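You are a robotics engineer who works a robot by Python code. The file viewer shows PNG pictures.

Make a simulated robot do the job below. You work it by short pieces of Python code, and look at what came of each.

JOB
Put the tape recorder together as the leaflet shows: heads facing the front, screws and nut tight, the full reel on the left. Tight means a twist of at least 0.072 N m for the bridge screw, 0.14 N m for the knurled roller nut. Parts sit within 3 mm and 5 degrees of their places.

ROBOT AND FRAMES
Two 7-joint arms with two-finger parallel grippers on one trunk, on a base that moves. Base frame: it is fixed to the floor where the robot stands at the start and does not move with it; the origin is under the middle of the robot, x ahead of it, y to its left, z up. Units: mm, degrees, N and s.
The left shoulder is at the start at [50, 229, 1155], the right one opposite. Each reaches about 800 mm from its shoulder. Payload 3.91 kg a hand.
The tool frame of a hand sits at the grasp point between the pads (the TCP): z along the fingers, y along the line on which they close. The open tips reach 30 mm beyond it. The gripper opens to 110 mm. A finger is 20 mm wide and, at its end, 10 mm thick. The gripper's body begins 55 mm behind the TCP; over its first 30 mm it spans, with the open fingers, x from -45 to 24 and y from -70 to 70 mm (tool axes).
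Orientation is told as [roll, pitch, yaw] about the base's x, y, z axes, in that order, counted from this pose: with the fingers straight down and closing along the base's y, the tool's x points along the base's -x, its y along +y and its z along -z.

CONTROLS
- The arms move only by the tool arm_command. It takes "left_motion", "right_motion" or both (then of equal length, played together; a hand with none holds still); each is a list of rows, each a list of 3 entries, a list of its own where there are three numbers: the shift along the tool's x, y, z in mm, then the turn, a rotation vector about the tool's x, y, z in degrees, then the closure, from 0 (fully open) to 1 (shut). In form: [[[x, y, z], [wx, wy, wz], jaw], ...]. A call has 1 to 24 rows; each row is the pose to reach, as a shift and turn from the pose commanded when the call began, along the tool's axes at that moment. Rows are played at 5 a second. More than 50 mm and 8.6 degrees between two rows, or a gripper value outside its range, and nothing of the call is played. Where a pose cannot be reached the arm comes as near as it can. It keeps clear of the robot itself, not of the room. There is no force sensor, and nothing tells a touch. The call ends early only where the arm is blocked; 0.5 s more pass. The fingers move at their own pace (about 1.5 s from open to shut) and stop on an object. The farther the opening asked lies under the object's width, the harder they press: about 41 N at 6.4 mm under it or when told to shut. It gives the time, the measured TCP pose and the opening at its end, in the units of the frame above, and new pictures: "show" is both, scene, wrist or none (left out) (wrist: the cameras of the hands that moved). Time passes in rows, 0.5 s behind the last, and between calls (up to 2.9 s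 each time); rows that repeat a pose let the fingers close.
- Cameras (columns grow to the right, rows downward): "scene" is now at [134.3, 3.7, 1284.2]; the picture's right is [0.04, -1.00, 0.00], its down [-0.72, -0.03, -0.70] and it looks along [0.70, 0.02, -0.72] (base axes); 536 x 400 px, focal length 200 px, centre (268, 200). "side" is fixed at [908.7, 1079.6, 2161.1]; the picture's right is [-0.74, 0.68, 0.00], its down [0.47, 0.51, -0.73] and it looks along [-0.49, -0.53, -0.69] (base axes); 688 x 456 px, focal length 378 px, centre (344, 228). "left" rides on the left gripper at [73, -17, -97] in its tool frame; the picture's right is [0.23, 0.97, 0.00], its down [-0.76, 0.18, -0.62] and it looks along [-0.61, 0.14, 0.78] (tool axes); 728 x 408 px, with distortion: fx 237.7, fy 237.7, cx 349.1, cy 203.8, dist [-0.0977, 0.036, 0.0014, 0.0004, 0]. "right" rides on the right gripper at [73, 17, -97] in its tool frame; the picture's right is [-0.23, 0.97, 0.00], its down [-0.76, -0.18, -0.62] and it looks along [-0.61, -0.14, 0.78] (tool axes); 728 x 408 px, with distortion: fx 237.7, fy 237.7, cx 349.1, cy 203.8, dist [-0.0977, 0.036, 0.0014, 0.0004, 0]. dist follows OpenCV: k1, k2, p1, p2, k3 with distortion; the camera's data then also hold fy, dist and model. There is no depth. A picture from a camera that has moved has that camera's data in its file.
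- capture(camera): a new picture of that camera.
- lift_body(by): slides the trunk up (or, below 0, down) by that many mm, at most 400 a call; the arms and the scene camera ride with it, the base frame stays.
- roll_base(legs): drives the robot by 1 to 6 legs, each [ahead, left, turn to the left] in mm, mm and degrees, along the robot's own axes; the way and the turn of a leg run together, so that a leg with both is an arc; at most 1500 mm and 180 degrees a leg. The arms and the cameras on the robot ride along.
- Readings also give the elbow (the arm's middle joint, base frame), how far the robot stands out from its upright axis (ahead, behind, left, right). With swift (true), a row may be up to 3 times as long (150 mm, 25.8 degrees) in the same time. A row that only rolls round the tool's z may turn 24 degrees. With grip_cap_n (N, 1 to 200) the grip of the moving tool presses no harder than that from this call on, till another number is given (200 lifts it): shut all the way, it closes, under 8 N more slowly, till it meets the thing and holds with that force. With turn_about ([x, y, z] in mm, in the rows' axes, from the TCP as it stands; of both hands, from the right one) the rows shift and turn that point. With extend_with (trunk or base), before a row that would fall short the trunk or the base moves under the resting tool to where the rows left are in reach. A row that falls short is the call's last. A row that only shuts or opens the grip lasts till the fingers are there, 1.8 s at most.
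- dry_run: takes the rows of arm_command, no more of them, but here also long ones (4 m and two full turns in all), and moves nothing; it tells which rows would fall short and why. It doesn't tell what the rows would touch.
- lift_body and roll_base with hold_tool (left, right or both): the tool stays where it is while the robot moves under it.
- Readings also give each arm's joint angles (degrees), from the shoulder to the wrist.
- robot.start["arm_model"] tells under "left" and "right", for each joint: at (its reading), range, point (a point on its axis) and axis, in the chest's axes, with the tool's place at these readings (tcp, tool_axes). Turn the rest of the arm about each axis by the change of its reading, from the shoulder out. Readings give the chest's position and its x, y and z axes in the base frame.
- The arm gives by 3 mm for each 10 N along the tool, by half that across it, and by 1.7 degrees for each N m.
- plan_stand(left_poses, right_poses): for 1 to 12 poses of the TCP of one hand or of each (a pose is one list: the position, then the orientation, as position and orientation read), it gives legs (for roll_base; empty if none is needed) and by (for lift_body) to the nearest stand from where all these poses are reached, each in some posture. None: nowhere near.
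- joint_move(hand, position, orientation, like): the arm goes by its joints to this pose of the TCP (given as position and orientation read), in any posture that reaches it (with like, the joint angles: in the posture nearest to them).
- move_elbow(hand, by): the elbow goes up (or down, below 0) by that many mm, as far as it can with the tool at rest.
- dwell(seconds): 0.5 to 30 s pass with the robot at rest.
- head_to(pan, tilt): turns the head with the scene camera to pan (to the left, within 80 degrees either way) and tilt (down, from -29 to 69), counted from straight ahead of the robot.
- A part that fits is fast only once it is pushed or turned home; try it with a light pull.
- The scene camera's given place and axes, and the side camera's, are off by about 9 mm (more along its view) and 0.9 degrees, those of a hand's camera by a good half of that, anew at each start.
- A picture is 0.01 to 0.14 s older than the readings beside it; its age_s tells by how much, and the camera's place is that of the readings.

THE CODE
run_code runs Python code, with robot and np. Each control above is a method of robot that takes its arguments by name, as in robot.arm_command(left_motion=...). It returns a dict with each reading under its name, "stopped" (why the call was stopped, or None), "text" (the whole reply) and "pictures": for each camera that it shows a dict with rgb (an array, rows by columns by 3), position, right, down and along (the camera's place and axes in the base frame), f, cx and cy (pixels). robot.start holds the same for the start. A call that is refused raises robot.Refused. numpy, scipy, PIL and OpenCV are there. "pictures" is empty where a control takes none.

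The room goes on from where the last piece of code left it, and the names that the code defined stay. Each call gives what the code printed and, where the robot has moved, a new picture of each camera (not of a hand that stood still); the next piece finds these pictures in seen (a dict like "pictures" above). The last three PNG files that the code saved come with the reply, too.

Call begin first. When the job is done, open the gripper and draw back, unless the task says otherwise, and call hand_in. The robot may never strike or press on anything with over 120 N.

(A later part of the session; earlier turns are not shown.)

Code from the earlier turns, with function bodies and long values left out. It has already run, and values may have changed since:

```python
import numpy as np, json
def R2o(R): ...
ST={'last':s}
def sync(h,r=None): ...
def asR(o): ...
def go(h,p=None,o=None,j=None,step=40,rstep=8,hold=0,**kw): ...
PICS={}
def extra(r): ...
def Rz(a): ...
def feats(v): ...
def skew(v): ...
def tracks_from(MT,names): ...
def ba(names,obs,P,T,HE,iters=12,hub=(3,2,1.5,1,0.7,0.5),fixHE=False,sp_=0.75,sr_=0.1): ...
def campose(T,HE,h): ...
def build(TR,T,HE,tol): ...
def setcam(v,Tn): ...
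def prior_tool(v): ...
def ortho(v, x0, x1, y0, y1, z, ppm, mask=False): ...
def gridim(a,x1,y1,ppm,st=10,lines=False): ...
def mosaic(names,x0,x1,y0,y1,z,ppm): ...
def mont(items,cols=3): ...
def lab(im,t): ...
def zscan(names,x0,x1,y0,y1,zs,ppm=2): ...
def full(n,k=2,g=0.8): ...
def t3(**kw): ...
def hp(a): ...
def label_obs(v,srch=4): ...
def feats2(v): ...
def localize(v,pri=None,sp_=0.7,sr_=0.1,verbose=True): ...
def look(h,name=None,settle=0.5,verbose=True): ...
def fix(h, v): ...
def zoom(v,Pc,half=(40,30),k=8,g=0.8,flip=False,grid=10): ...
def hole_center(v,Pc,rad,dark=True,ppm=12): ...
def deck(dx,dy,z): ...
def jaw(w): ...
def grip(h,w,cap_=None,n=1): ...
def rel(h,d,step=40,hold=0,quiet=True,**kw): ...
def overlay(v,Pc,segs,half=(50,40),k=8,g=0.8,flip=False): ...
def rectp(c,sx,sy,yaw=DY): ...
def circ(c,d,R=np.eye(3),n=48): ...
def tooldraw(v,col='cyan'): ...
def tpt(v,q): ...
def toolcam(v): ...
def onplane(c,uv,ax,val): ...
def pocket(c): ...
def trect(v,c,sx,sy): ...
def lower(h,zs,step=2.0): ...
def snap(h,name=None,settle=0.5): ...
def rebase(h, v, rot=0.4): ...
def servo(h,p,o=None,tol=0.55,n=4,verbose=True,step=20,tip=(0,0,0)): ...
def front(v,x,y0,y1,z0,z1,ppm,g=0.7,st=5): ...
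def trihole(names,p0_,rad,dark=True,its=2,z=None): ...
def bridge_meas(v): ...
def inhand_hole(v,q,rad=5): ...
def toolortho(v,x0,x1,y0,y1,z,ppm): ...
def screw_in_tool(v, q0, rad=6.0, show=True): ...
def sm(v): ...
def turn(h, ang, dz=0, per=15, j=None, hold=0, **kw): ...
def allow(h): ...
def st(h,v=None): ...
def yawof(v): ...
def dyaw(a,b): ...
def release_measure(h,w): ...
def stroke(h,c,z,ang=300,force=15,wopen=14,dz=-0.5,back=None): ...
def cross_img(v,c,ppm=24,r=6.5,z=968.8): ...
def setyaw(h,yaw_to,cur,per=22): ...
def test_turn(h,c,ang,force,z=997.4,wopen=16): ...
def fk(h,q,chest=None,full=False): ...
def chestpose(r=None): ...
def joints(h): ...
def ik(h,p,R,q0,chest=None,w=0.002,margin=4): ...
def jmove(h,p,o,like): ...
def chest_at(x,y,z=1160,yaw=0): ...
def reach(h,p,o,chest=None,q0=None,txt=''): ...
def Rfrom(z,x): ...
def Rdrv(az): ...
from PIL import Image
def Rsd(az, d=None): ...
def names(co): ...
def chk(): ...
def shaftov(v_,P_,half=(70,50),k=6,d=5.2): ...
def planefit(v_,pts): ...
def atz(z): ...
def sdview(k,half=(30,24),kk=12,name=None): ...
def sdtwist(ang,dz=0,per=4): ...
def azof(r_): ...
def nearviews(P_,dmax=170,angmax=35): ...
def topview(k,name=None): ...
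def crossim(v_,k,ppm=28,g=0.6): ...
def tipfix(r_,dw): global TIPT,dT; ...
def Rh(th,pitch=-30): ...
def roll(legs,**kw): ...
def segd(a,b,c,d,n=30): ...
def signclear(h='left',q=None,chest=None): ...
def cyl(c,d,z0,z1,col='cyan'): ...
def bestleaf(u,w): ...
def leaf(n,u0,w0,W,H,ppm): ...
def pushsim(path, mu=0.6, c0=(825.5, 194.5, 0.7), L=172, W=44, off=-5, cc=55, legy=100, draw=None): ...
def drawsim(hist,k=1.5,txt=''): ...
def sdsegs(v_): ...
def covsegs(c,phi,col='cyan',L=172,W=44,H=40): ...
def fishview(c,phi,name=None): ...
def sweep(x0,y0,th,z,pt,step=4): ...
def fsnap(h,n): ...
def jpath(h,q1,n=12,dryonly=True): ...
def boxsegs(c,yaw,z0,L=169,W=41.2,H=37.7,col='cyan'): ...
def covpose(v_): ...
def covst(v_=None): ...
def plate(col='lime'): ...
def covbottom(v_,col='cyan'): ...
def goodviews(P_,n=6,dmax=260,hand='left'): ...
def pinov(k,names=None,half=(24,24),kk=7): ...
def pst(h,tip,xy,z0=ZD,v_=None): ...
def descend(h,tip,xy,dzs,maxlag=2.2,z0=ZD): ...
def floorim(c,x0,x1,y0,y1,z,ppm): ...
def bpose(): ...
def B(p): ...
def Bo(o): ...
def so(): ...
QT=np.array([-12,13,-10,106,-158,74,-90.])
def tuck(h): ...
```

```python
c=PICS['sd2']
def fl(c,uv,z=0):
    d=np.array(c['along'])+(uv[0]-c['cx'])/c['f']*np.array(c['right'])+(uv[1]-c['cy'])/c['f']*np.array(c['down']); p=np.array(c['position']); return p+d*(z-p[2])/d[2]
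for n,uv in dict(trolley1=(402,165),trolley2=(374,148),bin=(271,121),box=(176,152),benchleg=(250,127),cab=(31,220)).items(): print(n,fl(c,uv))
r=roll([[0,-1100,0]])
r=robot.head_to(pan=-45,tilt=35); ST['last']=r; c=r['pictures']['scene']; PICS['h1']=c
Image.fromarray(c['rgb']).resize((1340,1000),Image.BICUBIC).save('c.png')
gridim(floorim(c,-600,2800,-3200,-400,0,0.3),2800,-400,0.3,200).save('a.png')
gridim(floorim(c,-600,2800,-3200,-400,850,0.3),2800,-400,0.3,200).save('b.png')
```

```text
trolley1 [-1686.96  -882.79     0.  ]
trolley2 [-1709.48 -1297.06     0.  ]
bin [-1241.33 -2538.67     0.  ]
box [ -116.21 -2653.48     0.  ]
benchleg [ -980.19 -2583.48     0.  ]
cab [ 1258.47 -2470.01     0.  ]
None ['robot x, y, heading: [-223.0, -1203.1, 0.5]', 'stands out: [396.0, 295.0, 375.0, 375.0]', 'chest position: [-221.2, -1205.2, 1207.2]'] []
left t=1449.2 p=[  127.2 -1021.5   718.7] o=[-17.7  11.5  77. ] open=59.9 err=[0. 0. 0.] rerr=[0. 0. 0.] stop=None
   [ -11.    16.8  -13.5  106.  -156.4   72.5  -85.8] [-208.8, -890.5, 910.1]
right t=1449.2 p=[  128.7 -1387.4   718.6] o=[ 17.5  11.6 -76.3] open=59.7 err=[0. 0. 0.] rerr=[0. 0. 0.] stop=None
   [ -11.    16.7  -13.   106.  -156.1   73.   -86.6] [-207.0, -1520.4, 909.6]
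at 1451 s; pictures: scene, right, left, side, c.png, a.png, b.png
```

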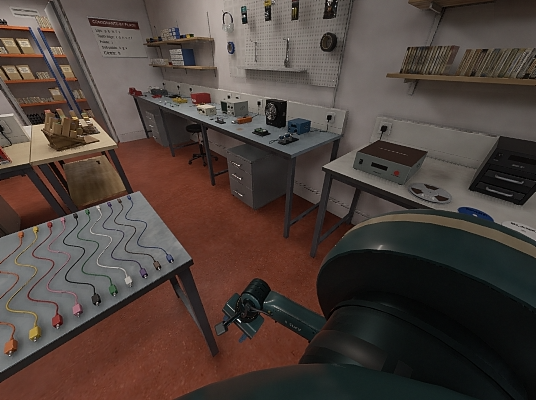

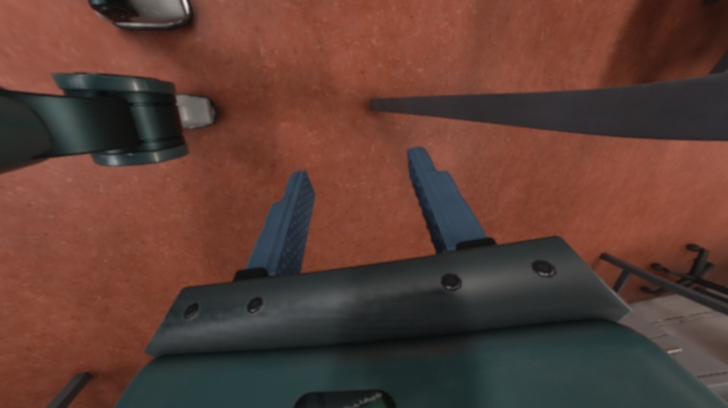

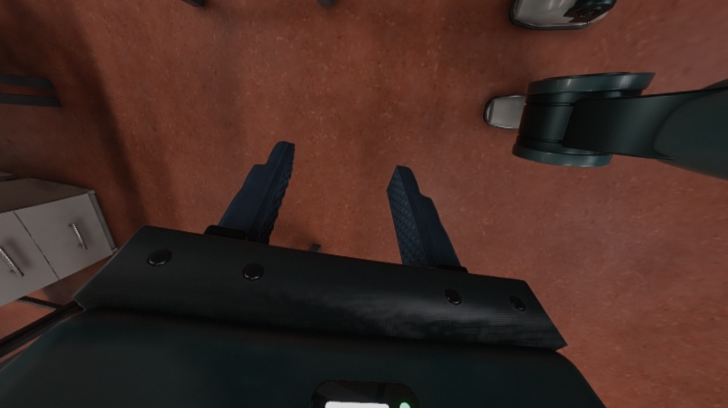

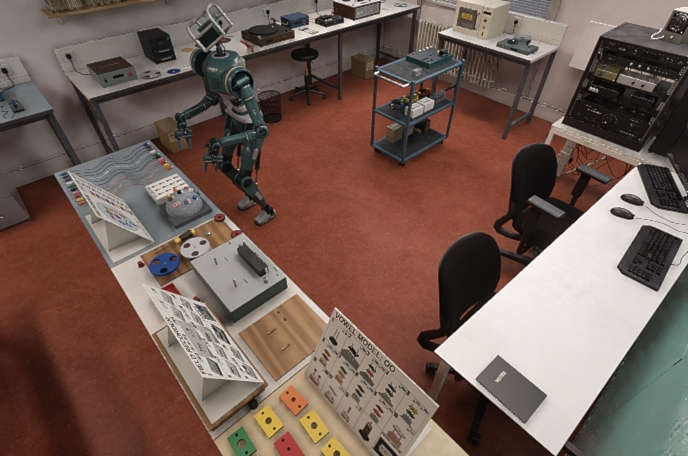

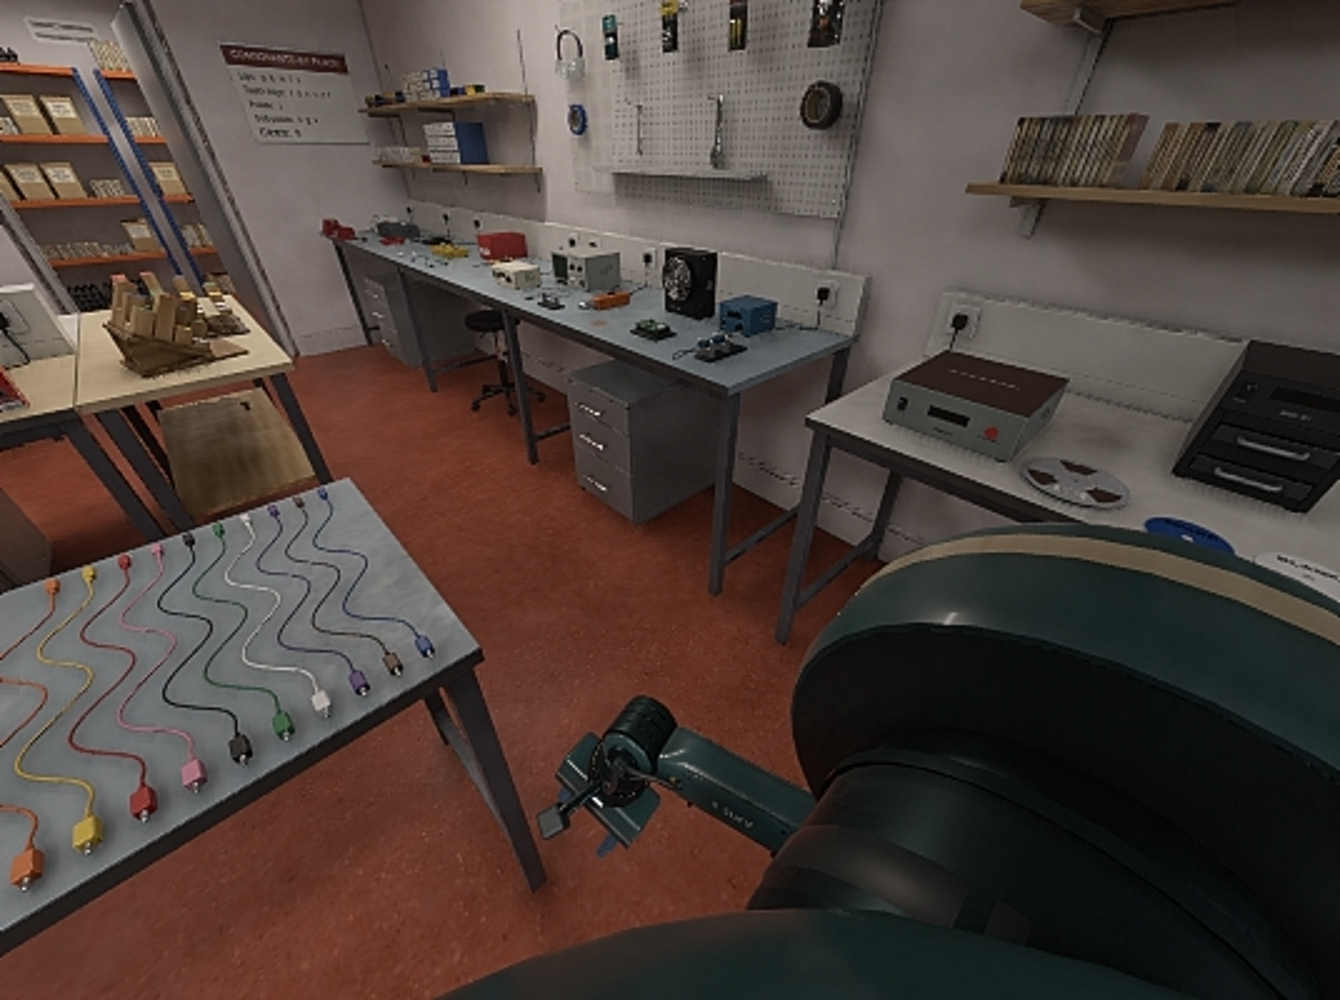

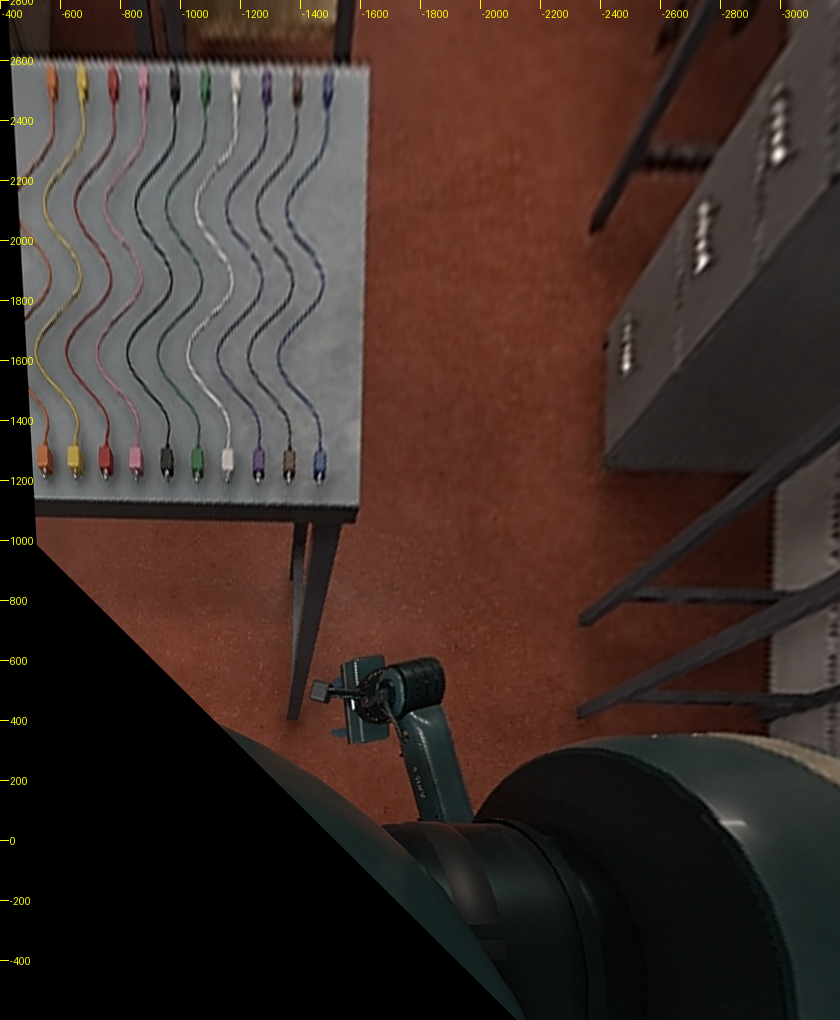

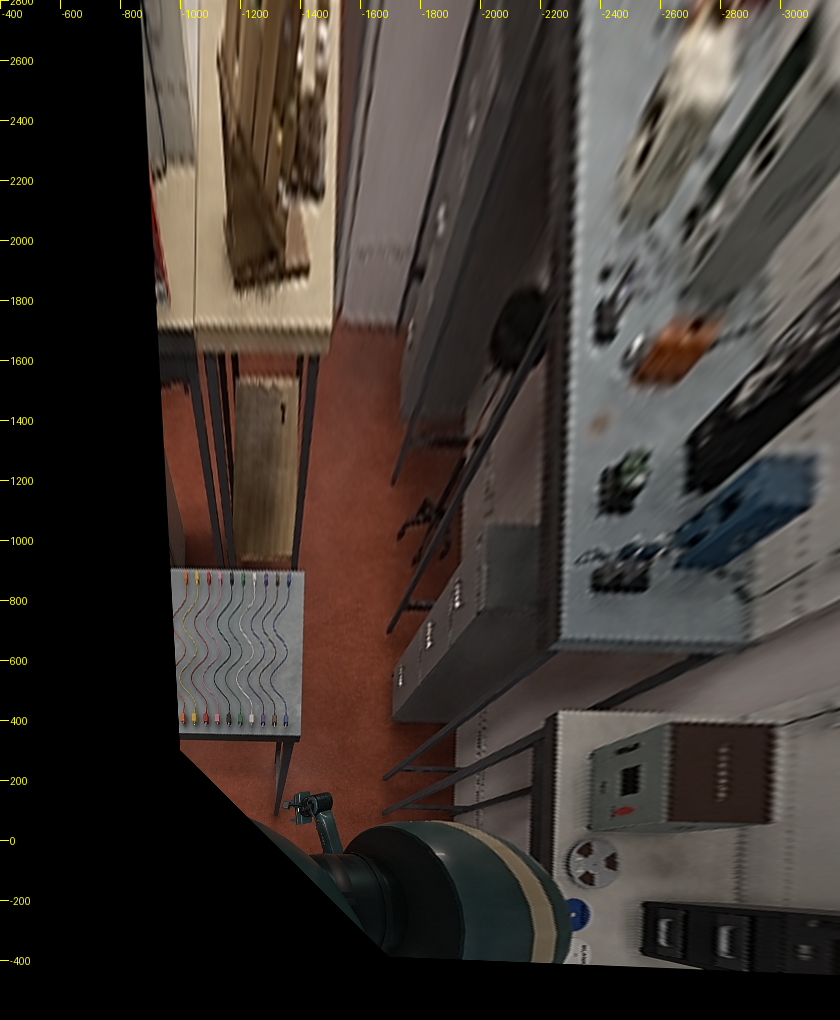

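```python
def lift(by):
    r=robot.lift_body(by=by); ST['last']=r
    for h in ('left','right'): sync(h)
    print(r['stopped'],extra(r),r['trunk travel left (down, up)']); so(); return r
def rollto(x,y,a=None,**kw):
    b,a0=bpose(); d=Rz(-a0)@(np.array([x,y,0.])-b); da=0 if a is None else (a-a0+180)%360-180
    legs=[]
    n=int(np.ceil(np.linalg.norm(d)/1400)); 
    if np.linalg.norm(d)>2: legs+=[[float(d[0]/n),float(d[1]/n),0]]*n
    if abs(da)>0.3: legs+=[[0,0,float(da)]]
    r=robot.roll_base(legs=legs,**kw); ST['last']=r
    for h in ('left','right'): sync(h)
    print(r['stopped'],extra(r)); so(); return r
def head(pan,tilt,name=None):
    r=robot.head_to(pan=pan,tilt=tilt); ST['last']=r; c=r['pictures']['scene']
    if name: PICS[name]=c
    return c
lift(60)
rollto(-200,-1850,0)
c=head(0,35,'h2')
Image.fromarray(c['rgb']).resize((1340,1000),Image.BICUBIC).save('c.png')
gridim(floorim(c,-200,3200,-3200,-400,0,0.3),3200,-400,0.3,200).save('a.png')
gridim(floorim(c,-200,3200,-3200,-400,850,0.3),3200,-400,0.3,200).save('b.png')
```

```text
None [] [-486.0, 17.0]
stands out [396.0, 295.0, 375.0, 375.0] base [-223.0, -1202.9, 0.5] chest [-221.1, -1205.1, 1266.7]
None []
stands out [396.0, 295.0, 375.0, 375.0] base [-199.3, -1843.7, 0.0] chest [-200.3, -1846.9, 1265.4]
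at 1460 s; pictures: scene, right, left, side, c.png, a.png, b.png
```

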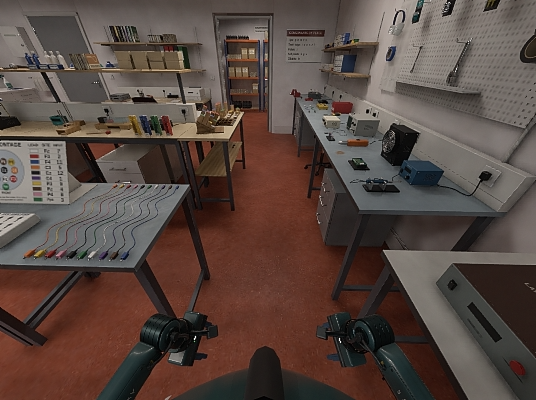

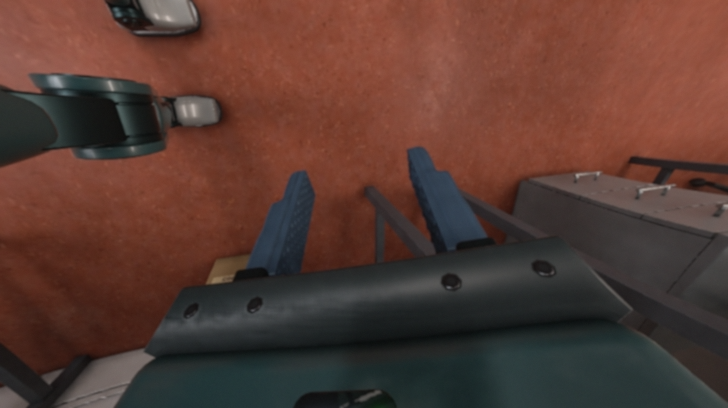

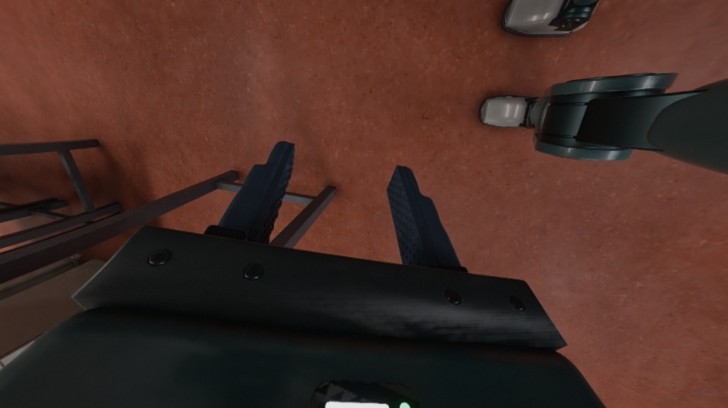

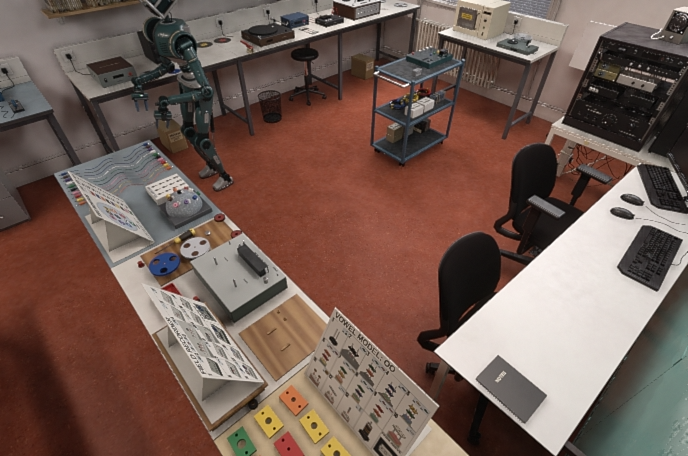

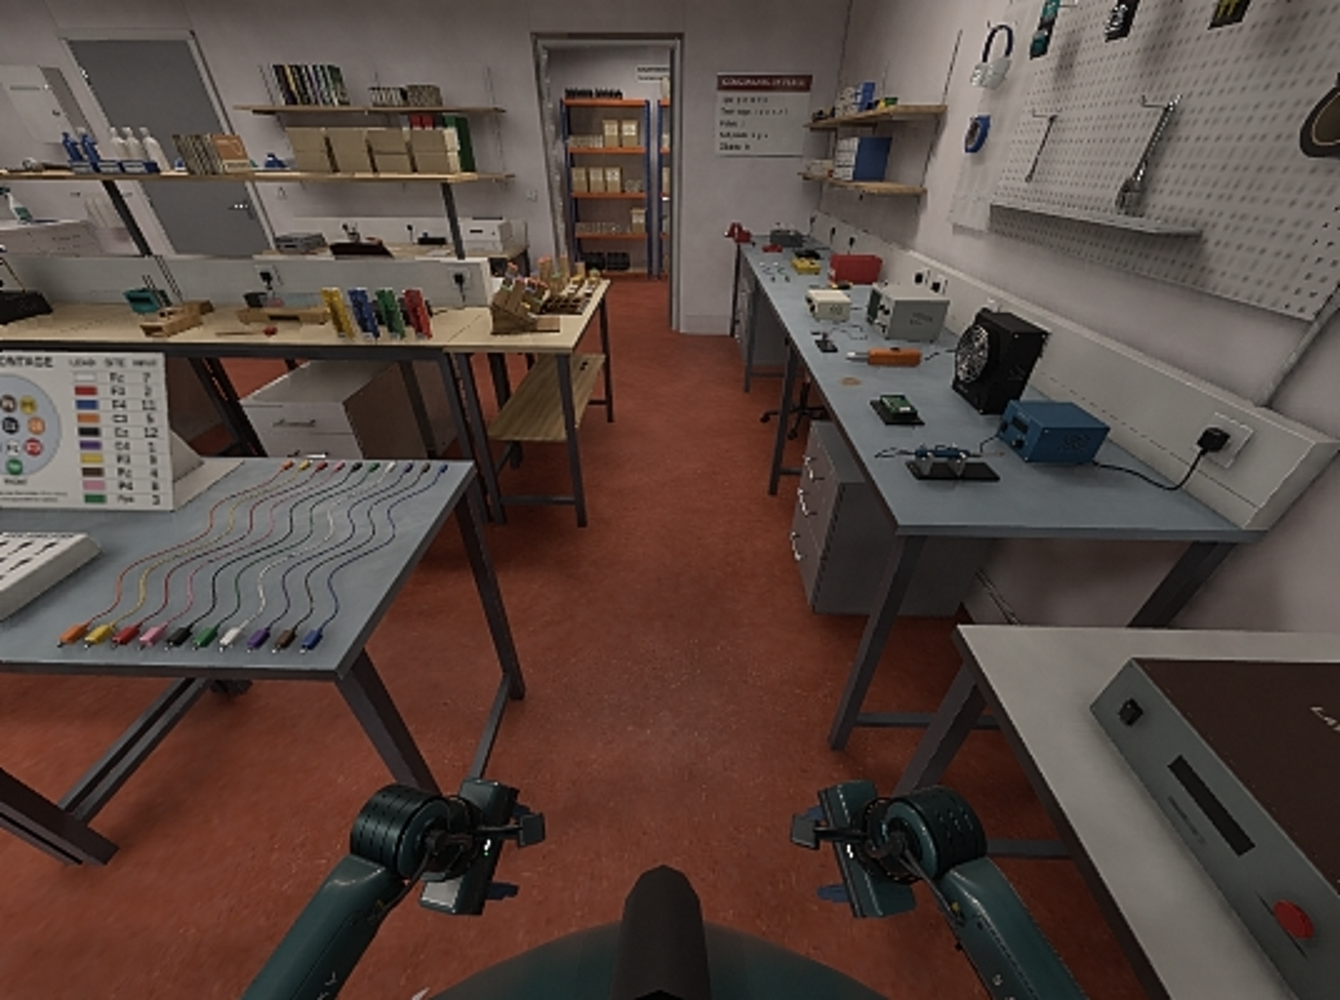

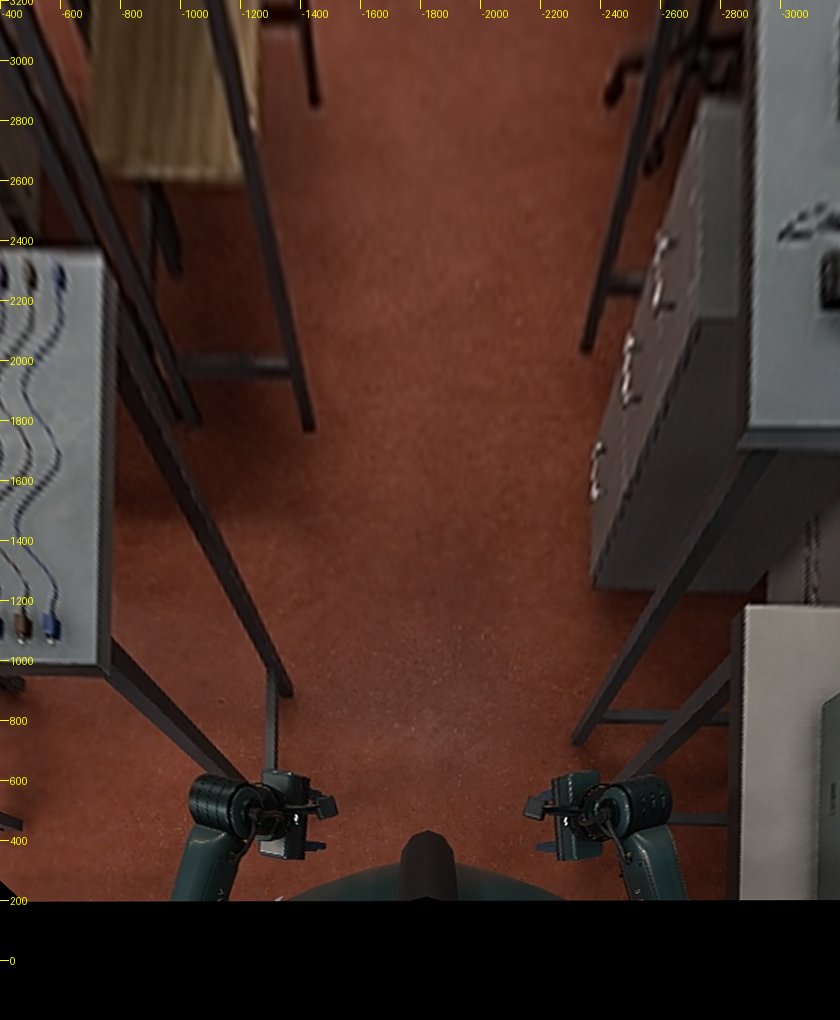

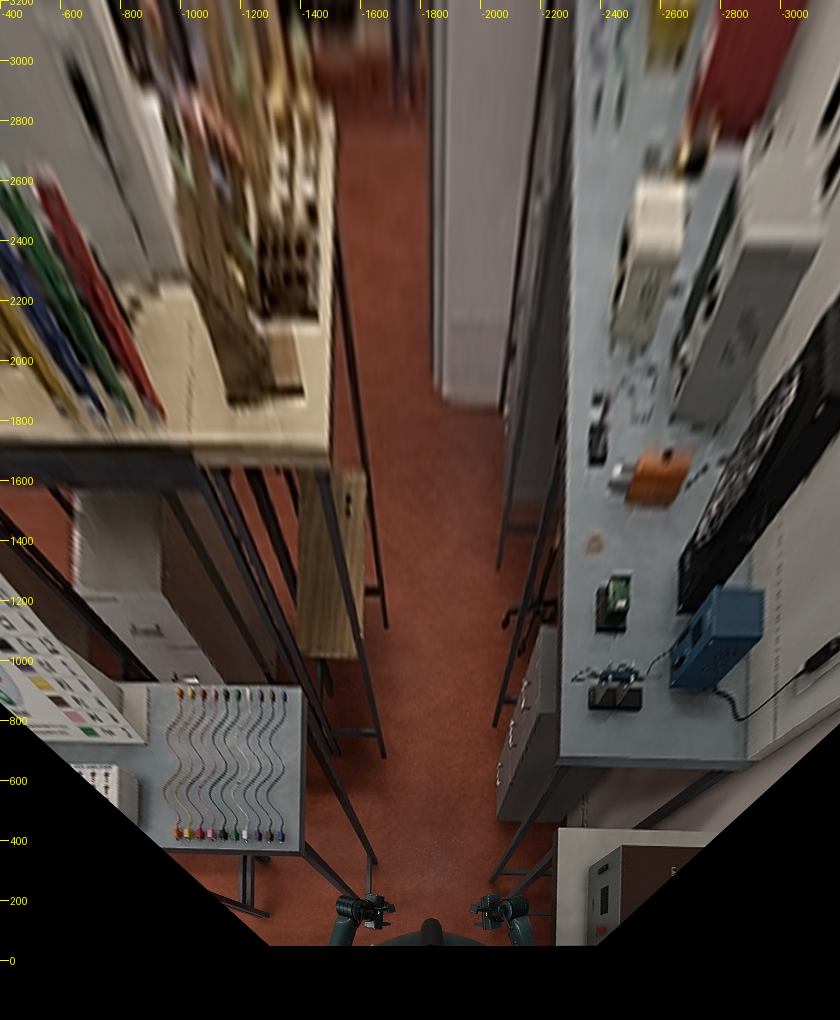

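```python
for q in ([-25,13,-10,75,-158,50,-90],[-20,13,-10,60,-158,40,-90],[-25,14,-5,80,-158,55,-90]):
    p,R,pts=fk('left',q,chest_at(0,0,1266),True); print(q,np.round(p),np.round(R2o(R)),'elb',np.round(pts[3]),'wr',np.round(pts[5]),'z',np.round(R[:,2],2))
rollto(600,-1835,0)
c=head(30,35,'h3')
Image.fromarray(c['rgb']).resize((1340,1000),Image.BICUBIC).save('c.png')
gridim(floorim(c,600,2600,-2600,600,0,0.3),2600,600,0.3,200).save('a.png')
gridim(floorim(c,600,2600,-2600,600,850,0.3),2600,600,0.3,200).save('b.png')
```

```text
[-25, 13, -10, 75, -158, 50, -90] [142. 239. 582.] [ 2.  9. 90.] elb [-60. 295. 983.] wr [149. 269. 769.] z [-0.04 -0.16 -0.99]
[-20, 13, -10, 60, -158, 40, -90] [133. 274. 539.] [ 2.  5. 93.] elb [-35. 295. 975.] wr [137. 291. 728.] z [-0.02 -0.09 -1.  ]
[-25, 14, -5, 80, -158, 55, -90] [169. 271. 605.] [ 1.  7. 92.] elb [-59. 302. 985.] wr [172. 295. 793.] z [-0.02 -0.13 -0.99]
None []
stands out [396.0, 295.0, 376.0, 375.0] base [592.9, -1833.1, 0.5] chest [591.1, -1835.3, 1265.6]
at 1466 s; pictures: scene, right, left, side, c.png, a.png, b.png
```

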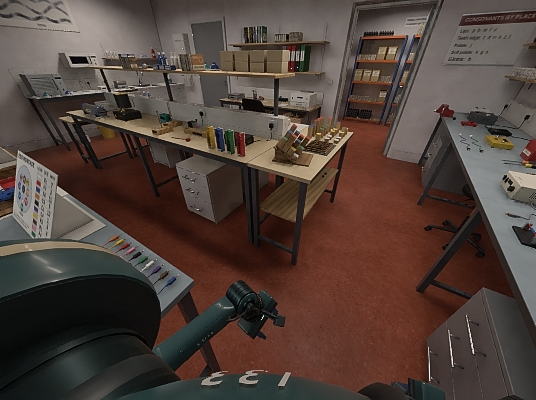

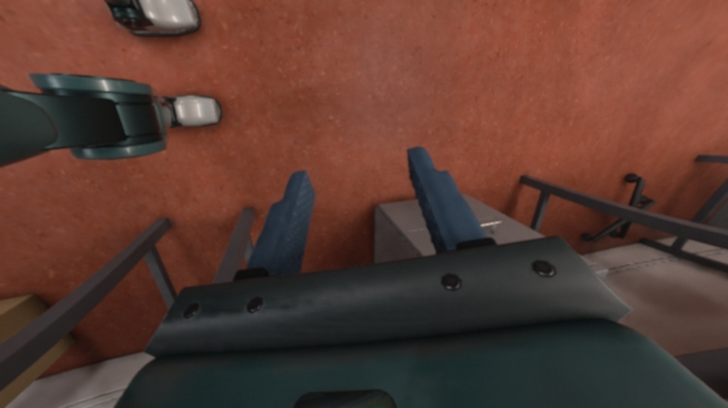

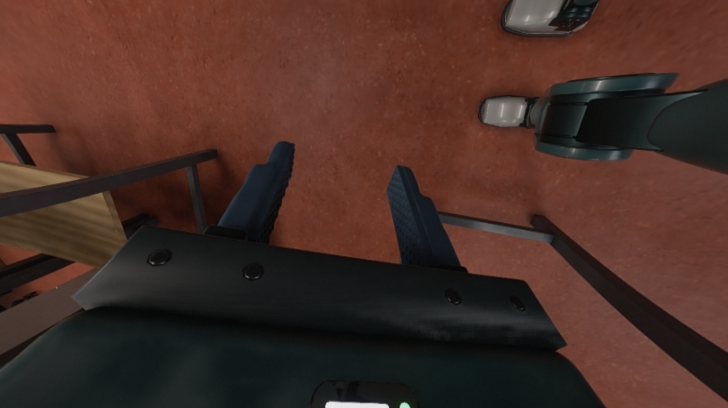

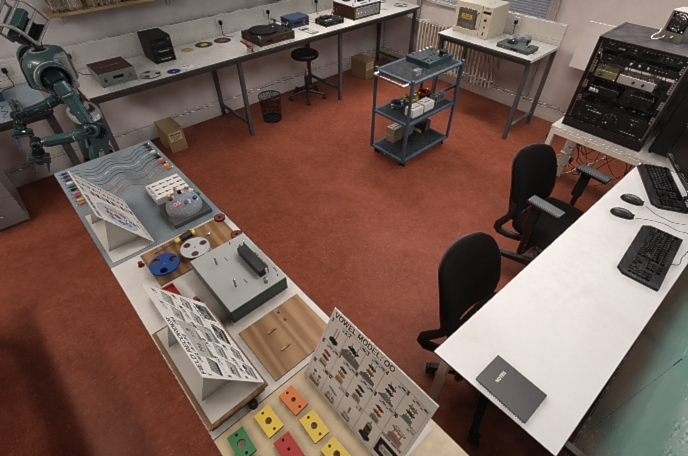

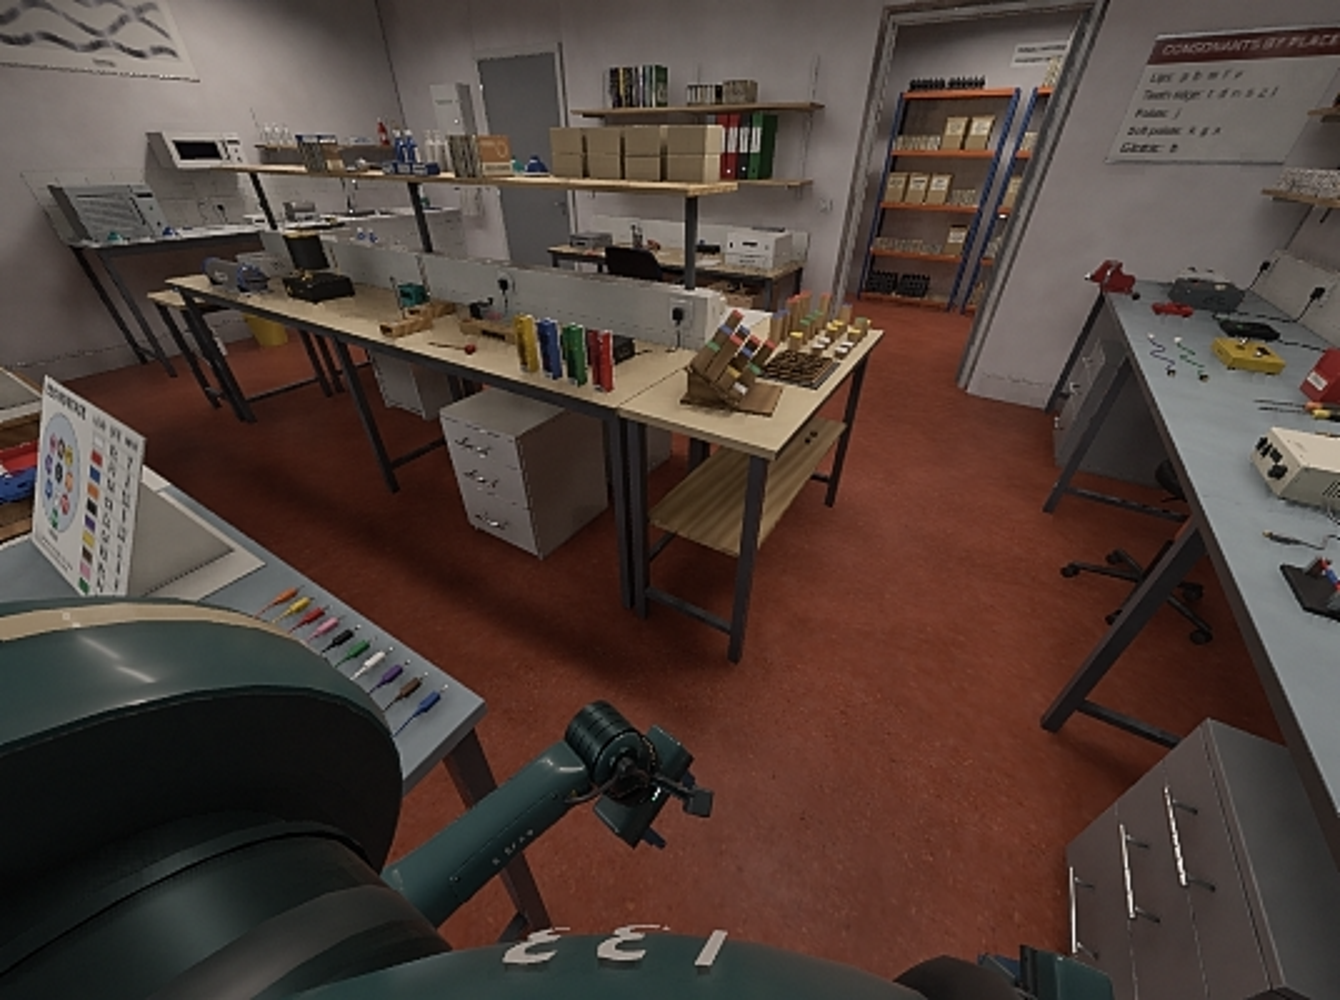

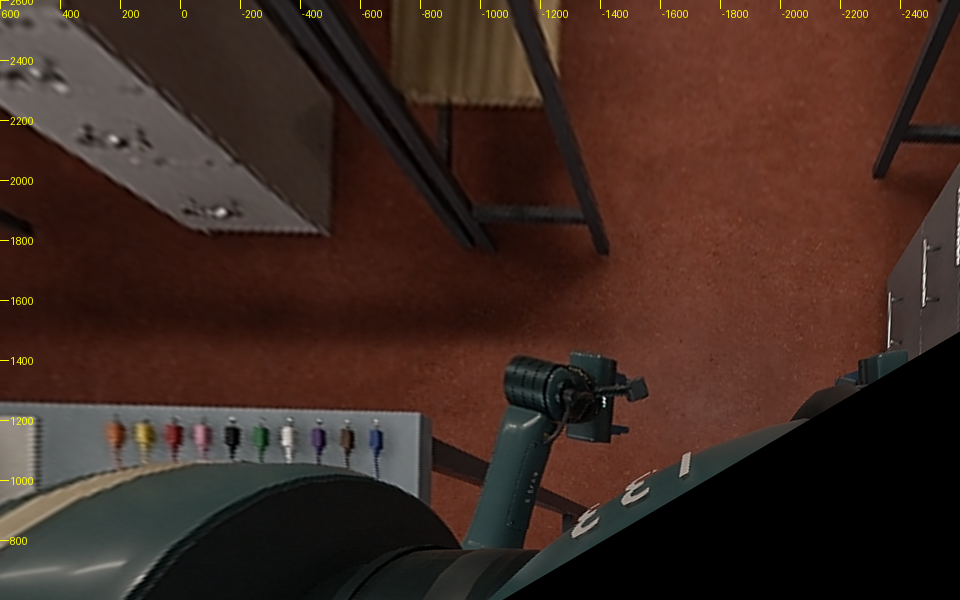

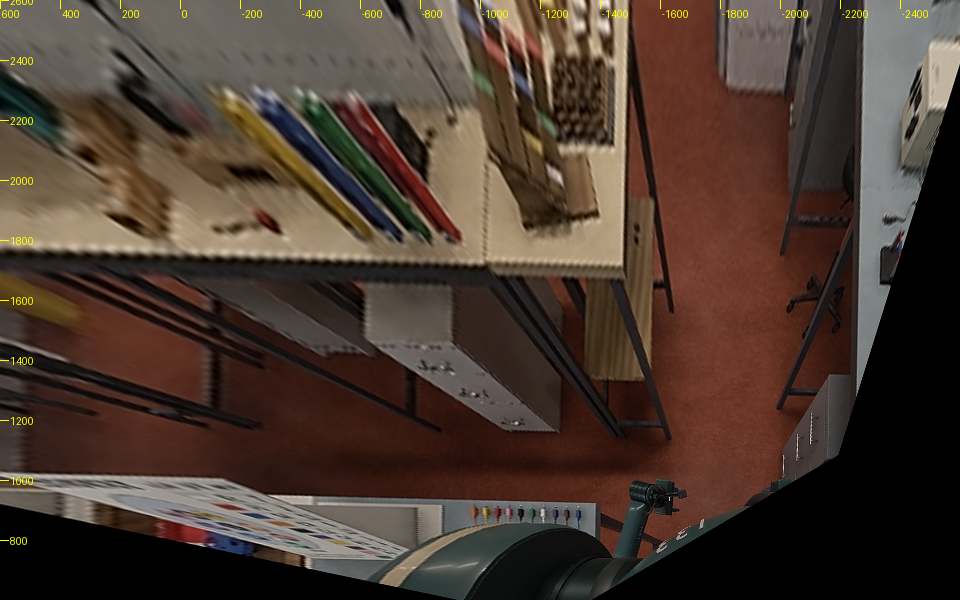

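```python
rollto(1280,-1830,0)
QH=np.array([-25,13,-8,80,-158,55,-90.])
for h in ('left','right'):
    p,R=fk(h,QH); jmove(h,p,R,QH)
so()
rollto(1280,-1830,90)
c=head(0,35,'h4')
Image.fromarray(c['rgb']).resize((1340,1000),Image.BICUBIC).save('c.png')
gridim(floorim(c,400,2400,-1800,1800,0,0.3),2400,1800,0.3,200).save('a.png')
gridim(floorim(c,400,2400,-1800,1800,850,0.3),2400,1800,0.3,200).save('b.png')
```

```text
None []
stands out [396.0, 295.0, 375.0, 375.0] base [1278.9, -1834.8, -0.1] chest [1278.1, -1831.9, 1266.3]
[]
left t=1471.0 p=[ 1440.9 -1590.2   602.1] o=[ 1.7  9.4 90.1] open=59.9 err=[ 0.66  0.12 -0.31] rerr=[ 0.04 -0.29 -0.16] stop=None
[ -24.8   15.9  -11.7   80.4 -156.7   53.7  -86.5] [1219.3, -1521.7, 985.1]
[]
right t=1472.4 p=[ 1440.4 -2073.7   602.4] o=[ -1.8   9.5 -90.1] open=59.7 err=[ 0.05 -0.48  0.21] rerr=[ 0.06 -0.19  0.16] stop=None
[ -24.6   16.5  -12.2   80.3 -156.2   53.6  -86.2] [1223.1, -2142.8, 986.4]
stands out [295.0, 295.0, 369.0, 372.0] base [1279.3, -1834.8, -0.1] chest [1278.2, -1831.8, 1266.2]
None []
stands out [295.0, 295.0, 369.0, 372.0] base [1279.2, -1824.3, 89.7] chest [1279.3, -1826.1, 1265.1]
at 1478 s; pictures: scene, right, left, side, c.png, a.png, b.png
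```

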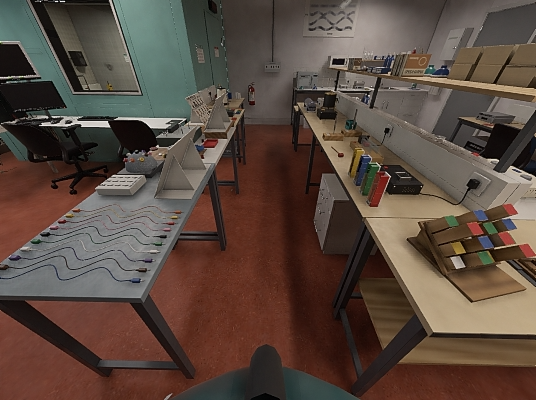

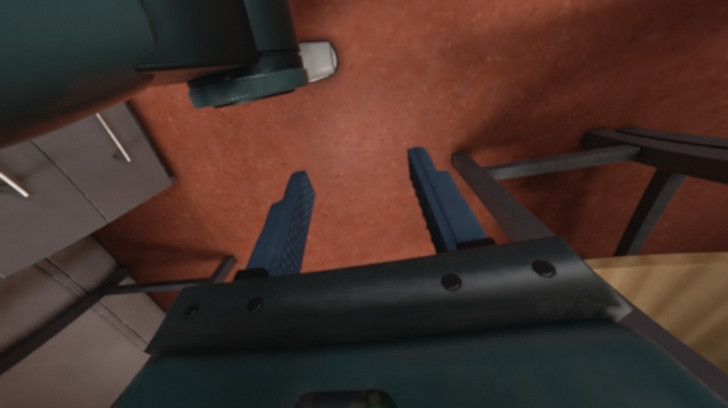

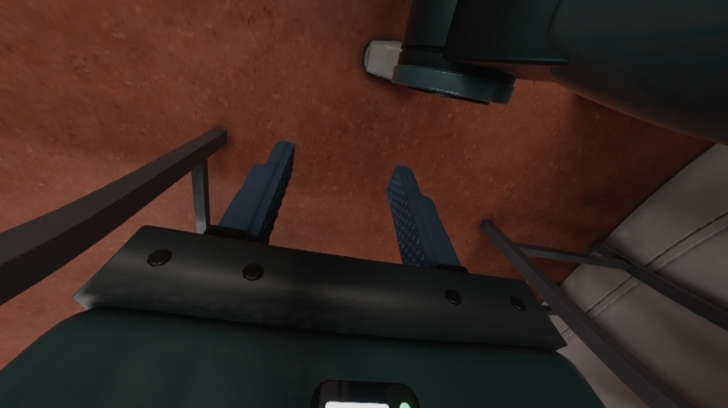

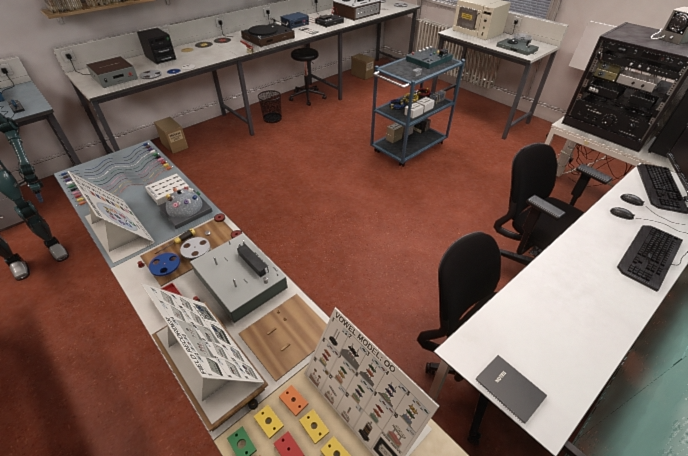

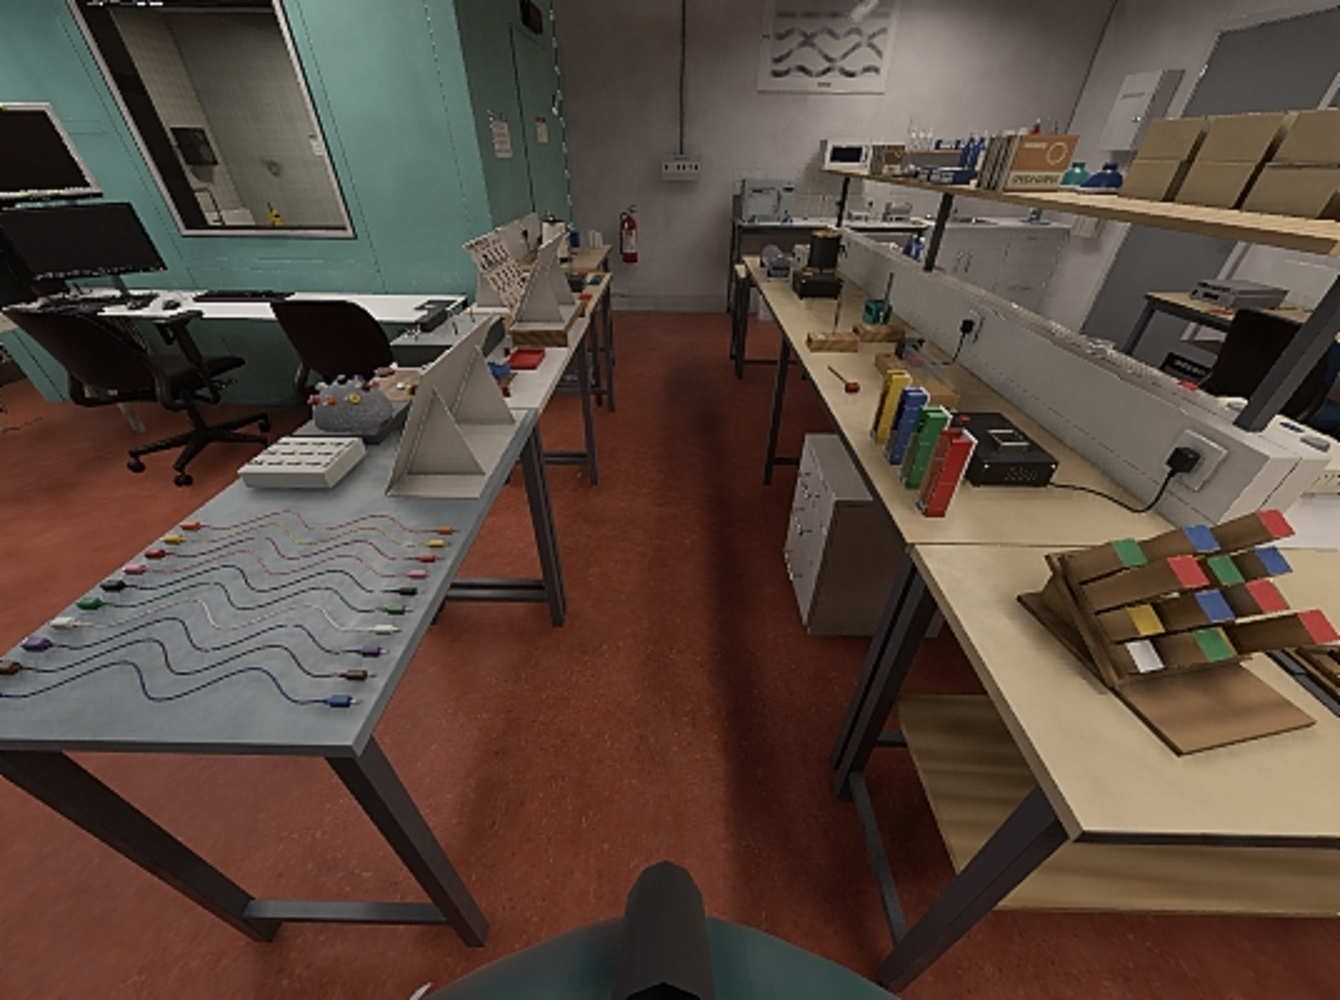

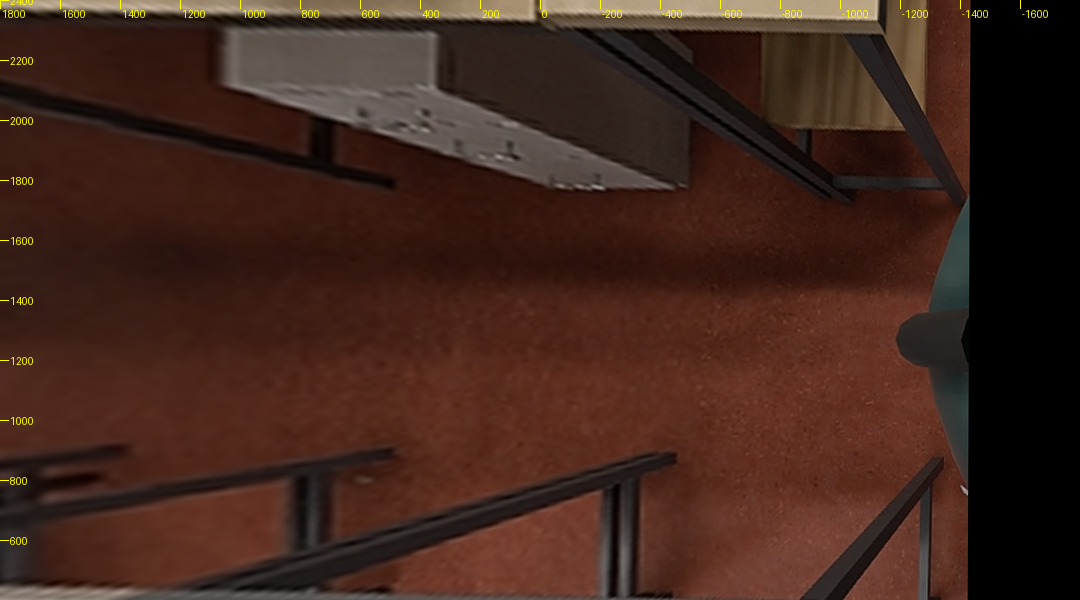

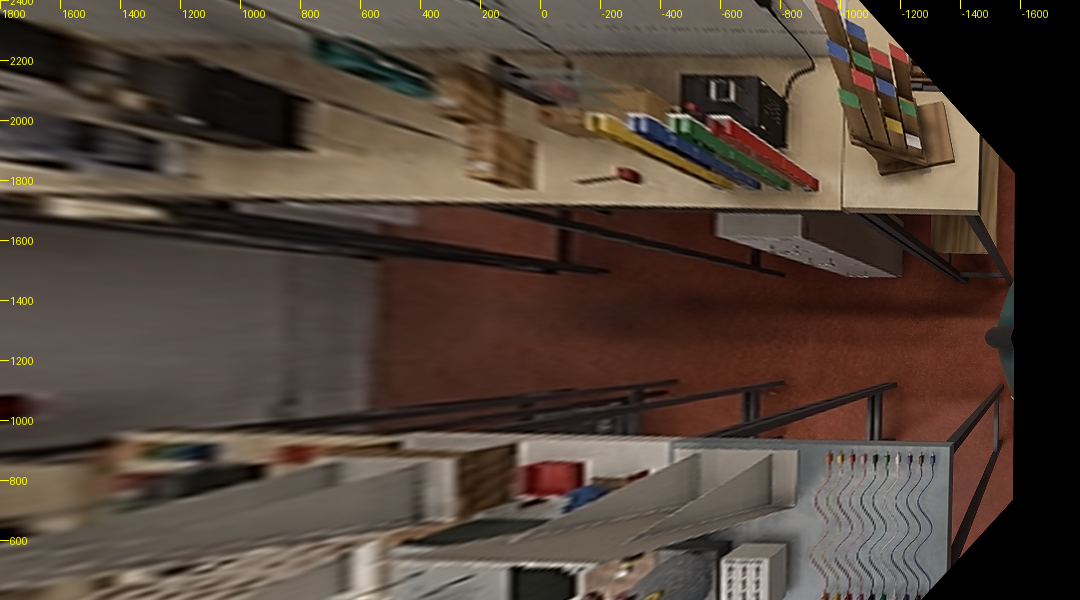

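```python
rollto(1310,-1830,180)
rollto(1315,-800,180)
c=head(-40,45,'h5')
Image.fromarray(c['rgb']).resize((1340,1000),Image.BICUBIC).save('c.png')
gridim(floorim(c,400,1800,-1400,1400,850,0.4),1800,1400,0.4,100).save('b.png')
```

```text
None []
stands out [295.0, 295.0, 369.0, 372.0] base [1310.6, -1829.3, 179.8] chest [1310.5, -1832.8, 1265.4]
None []
stands out [295.0, 295.0, 369.0, 372.0] base [1318.7, -820.1, 179.4] chest [1320.3, -817.7, 1265.0]
at 1493 s; pictures: scene, right, left, side, c.png, b.png
```

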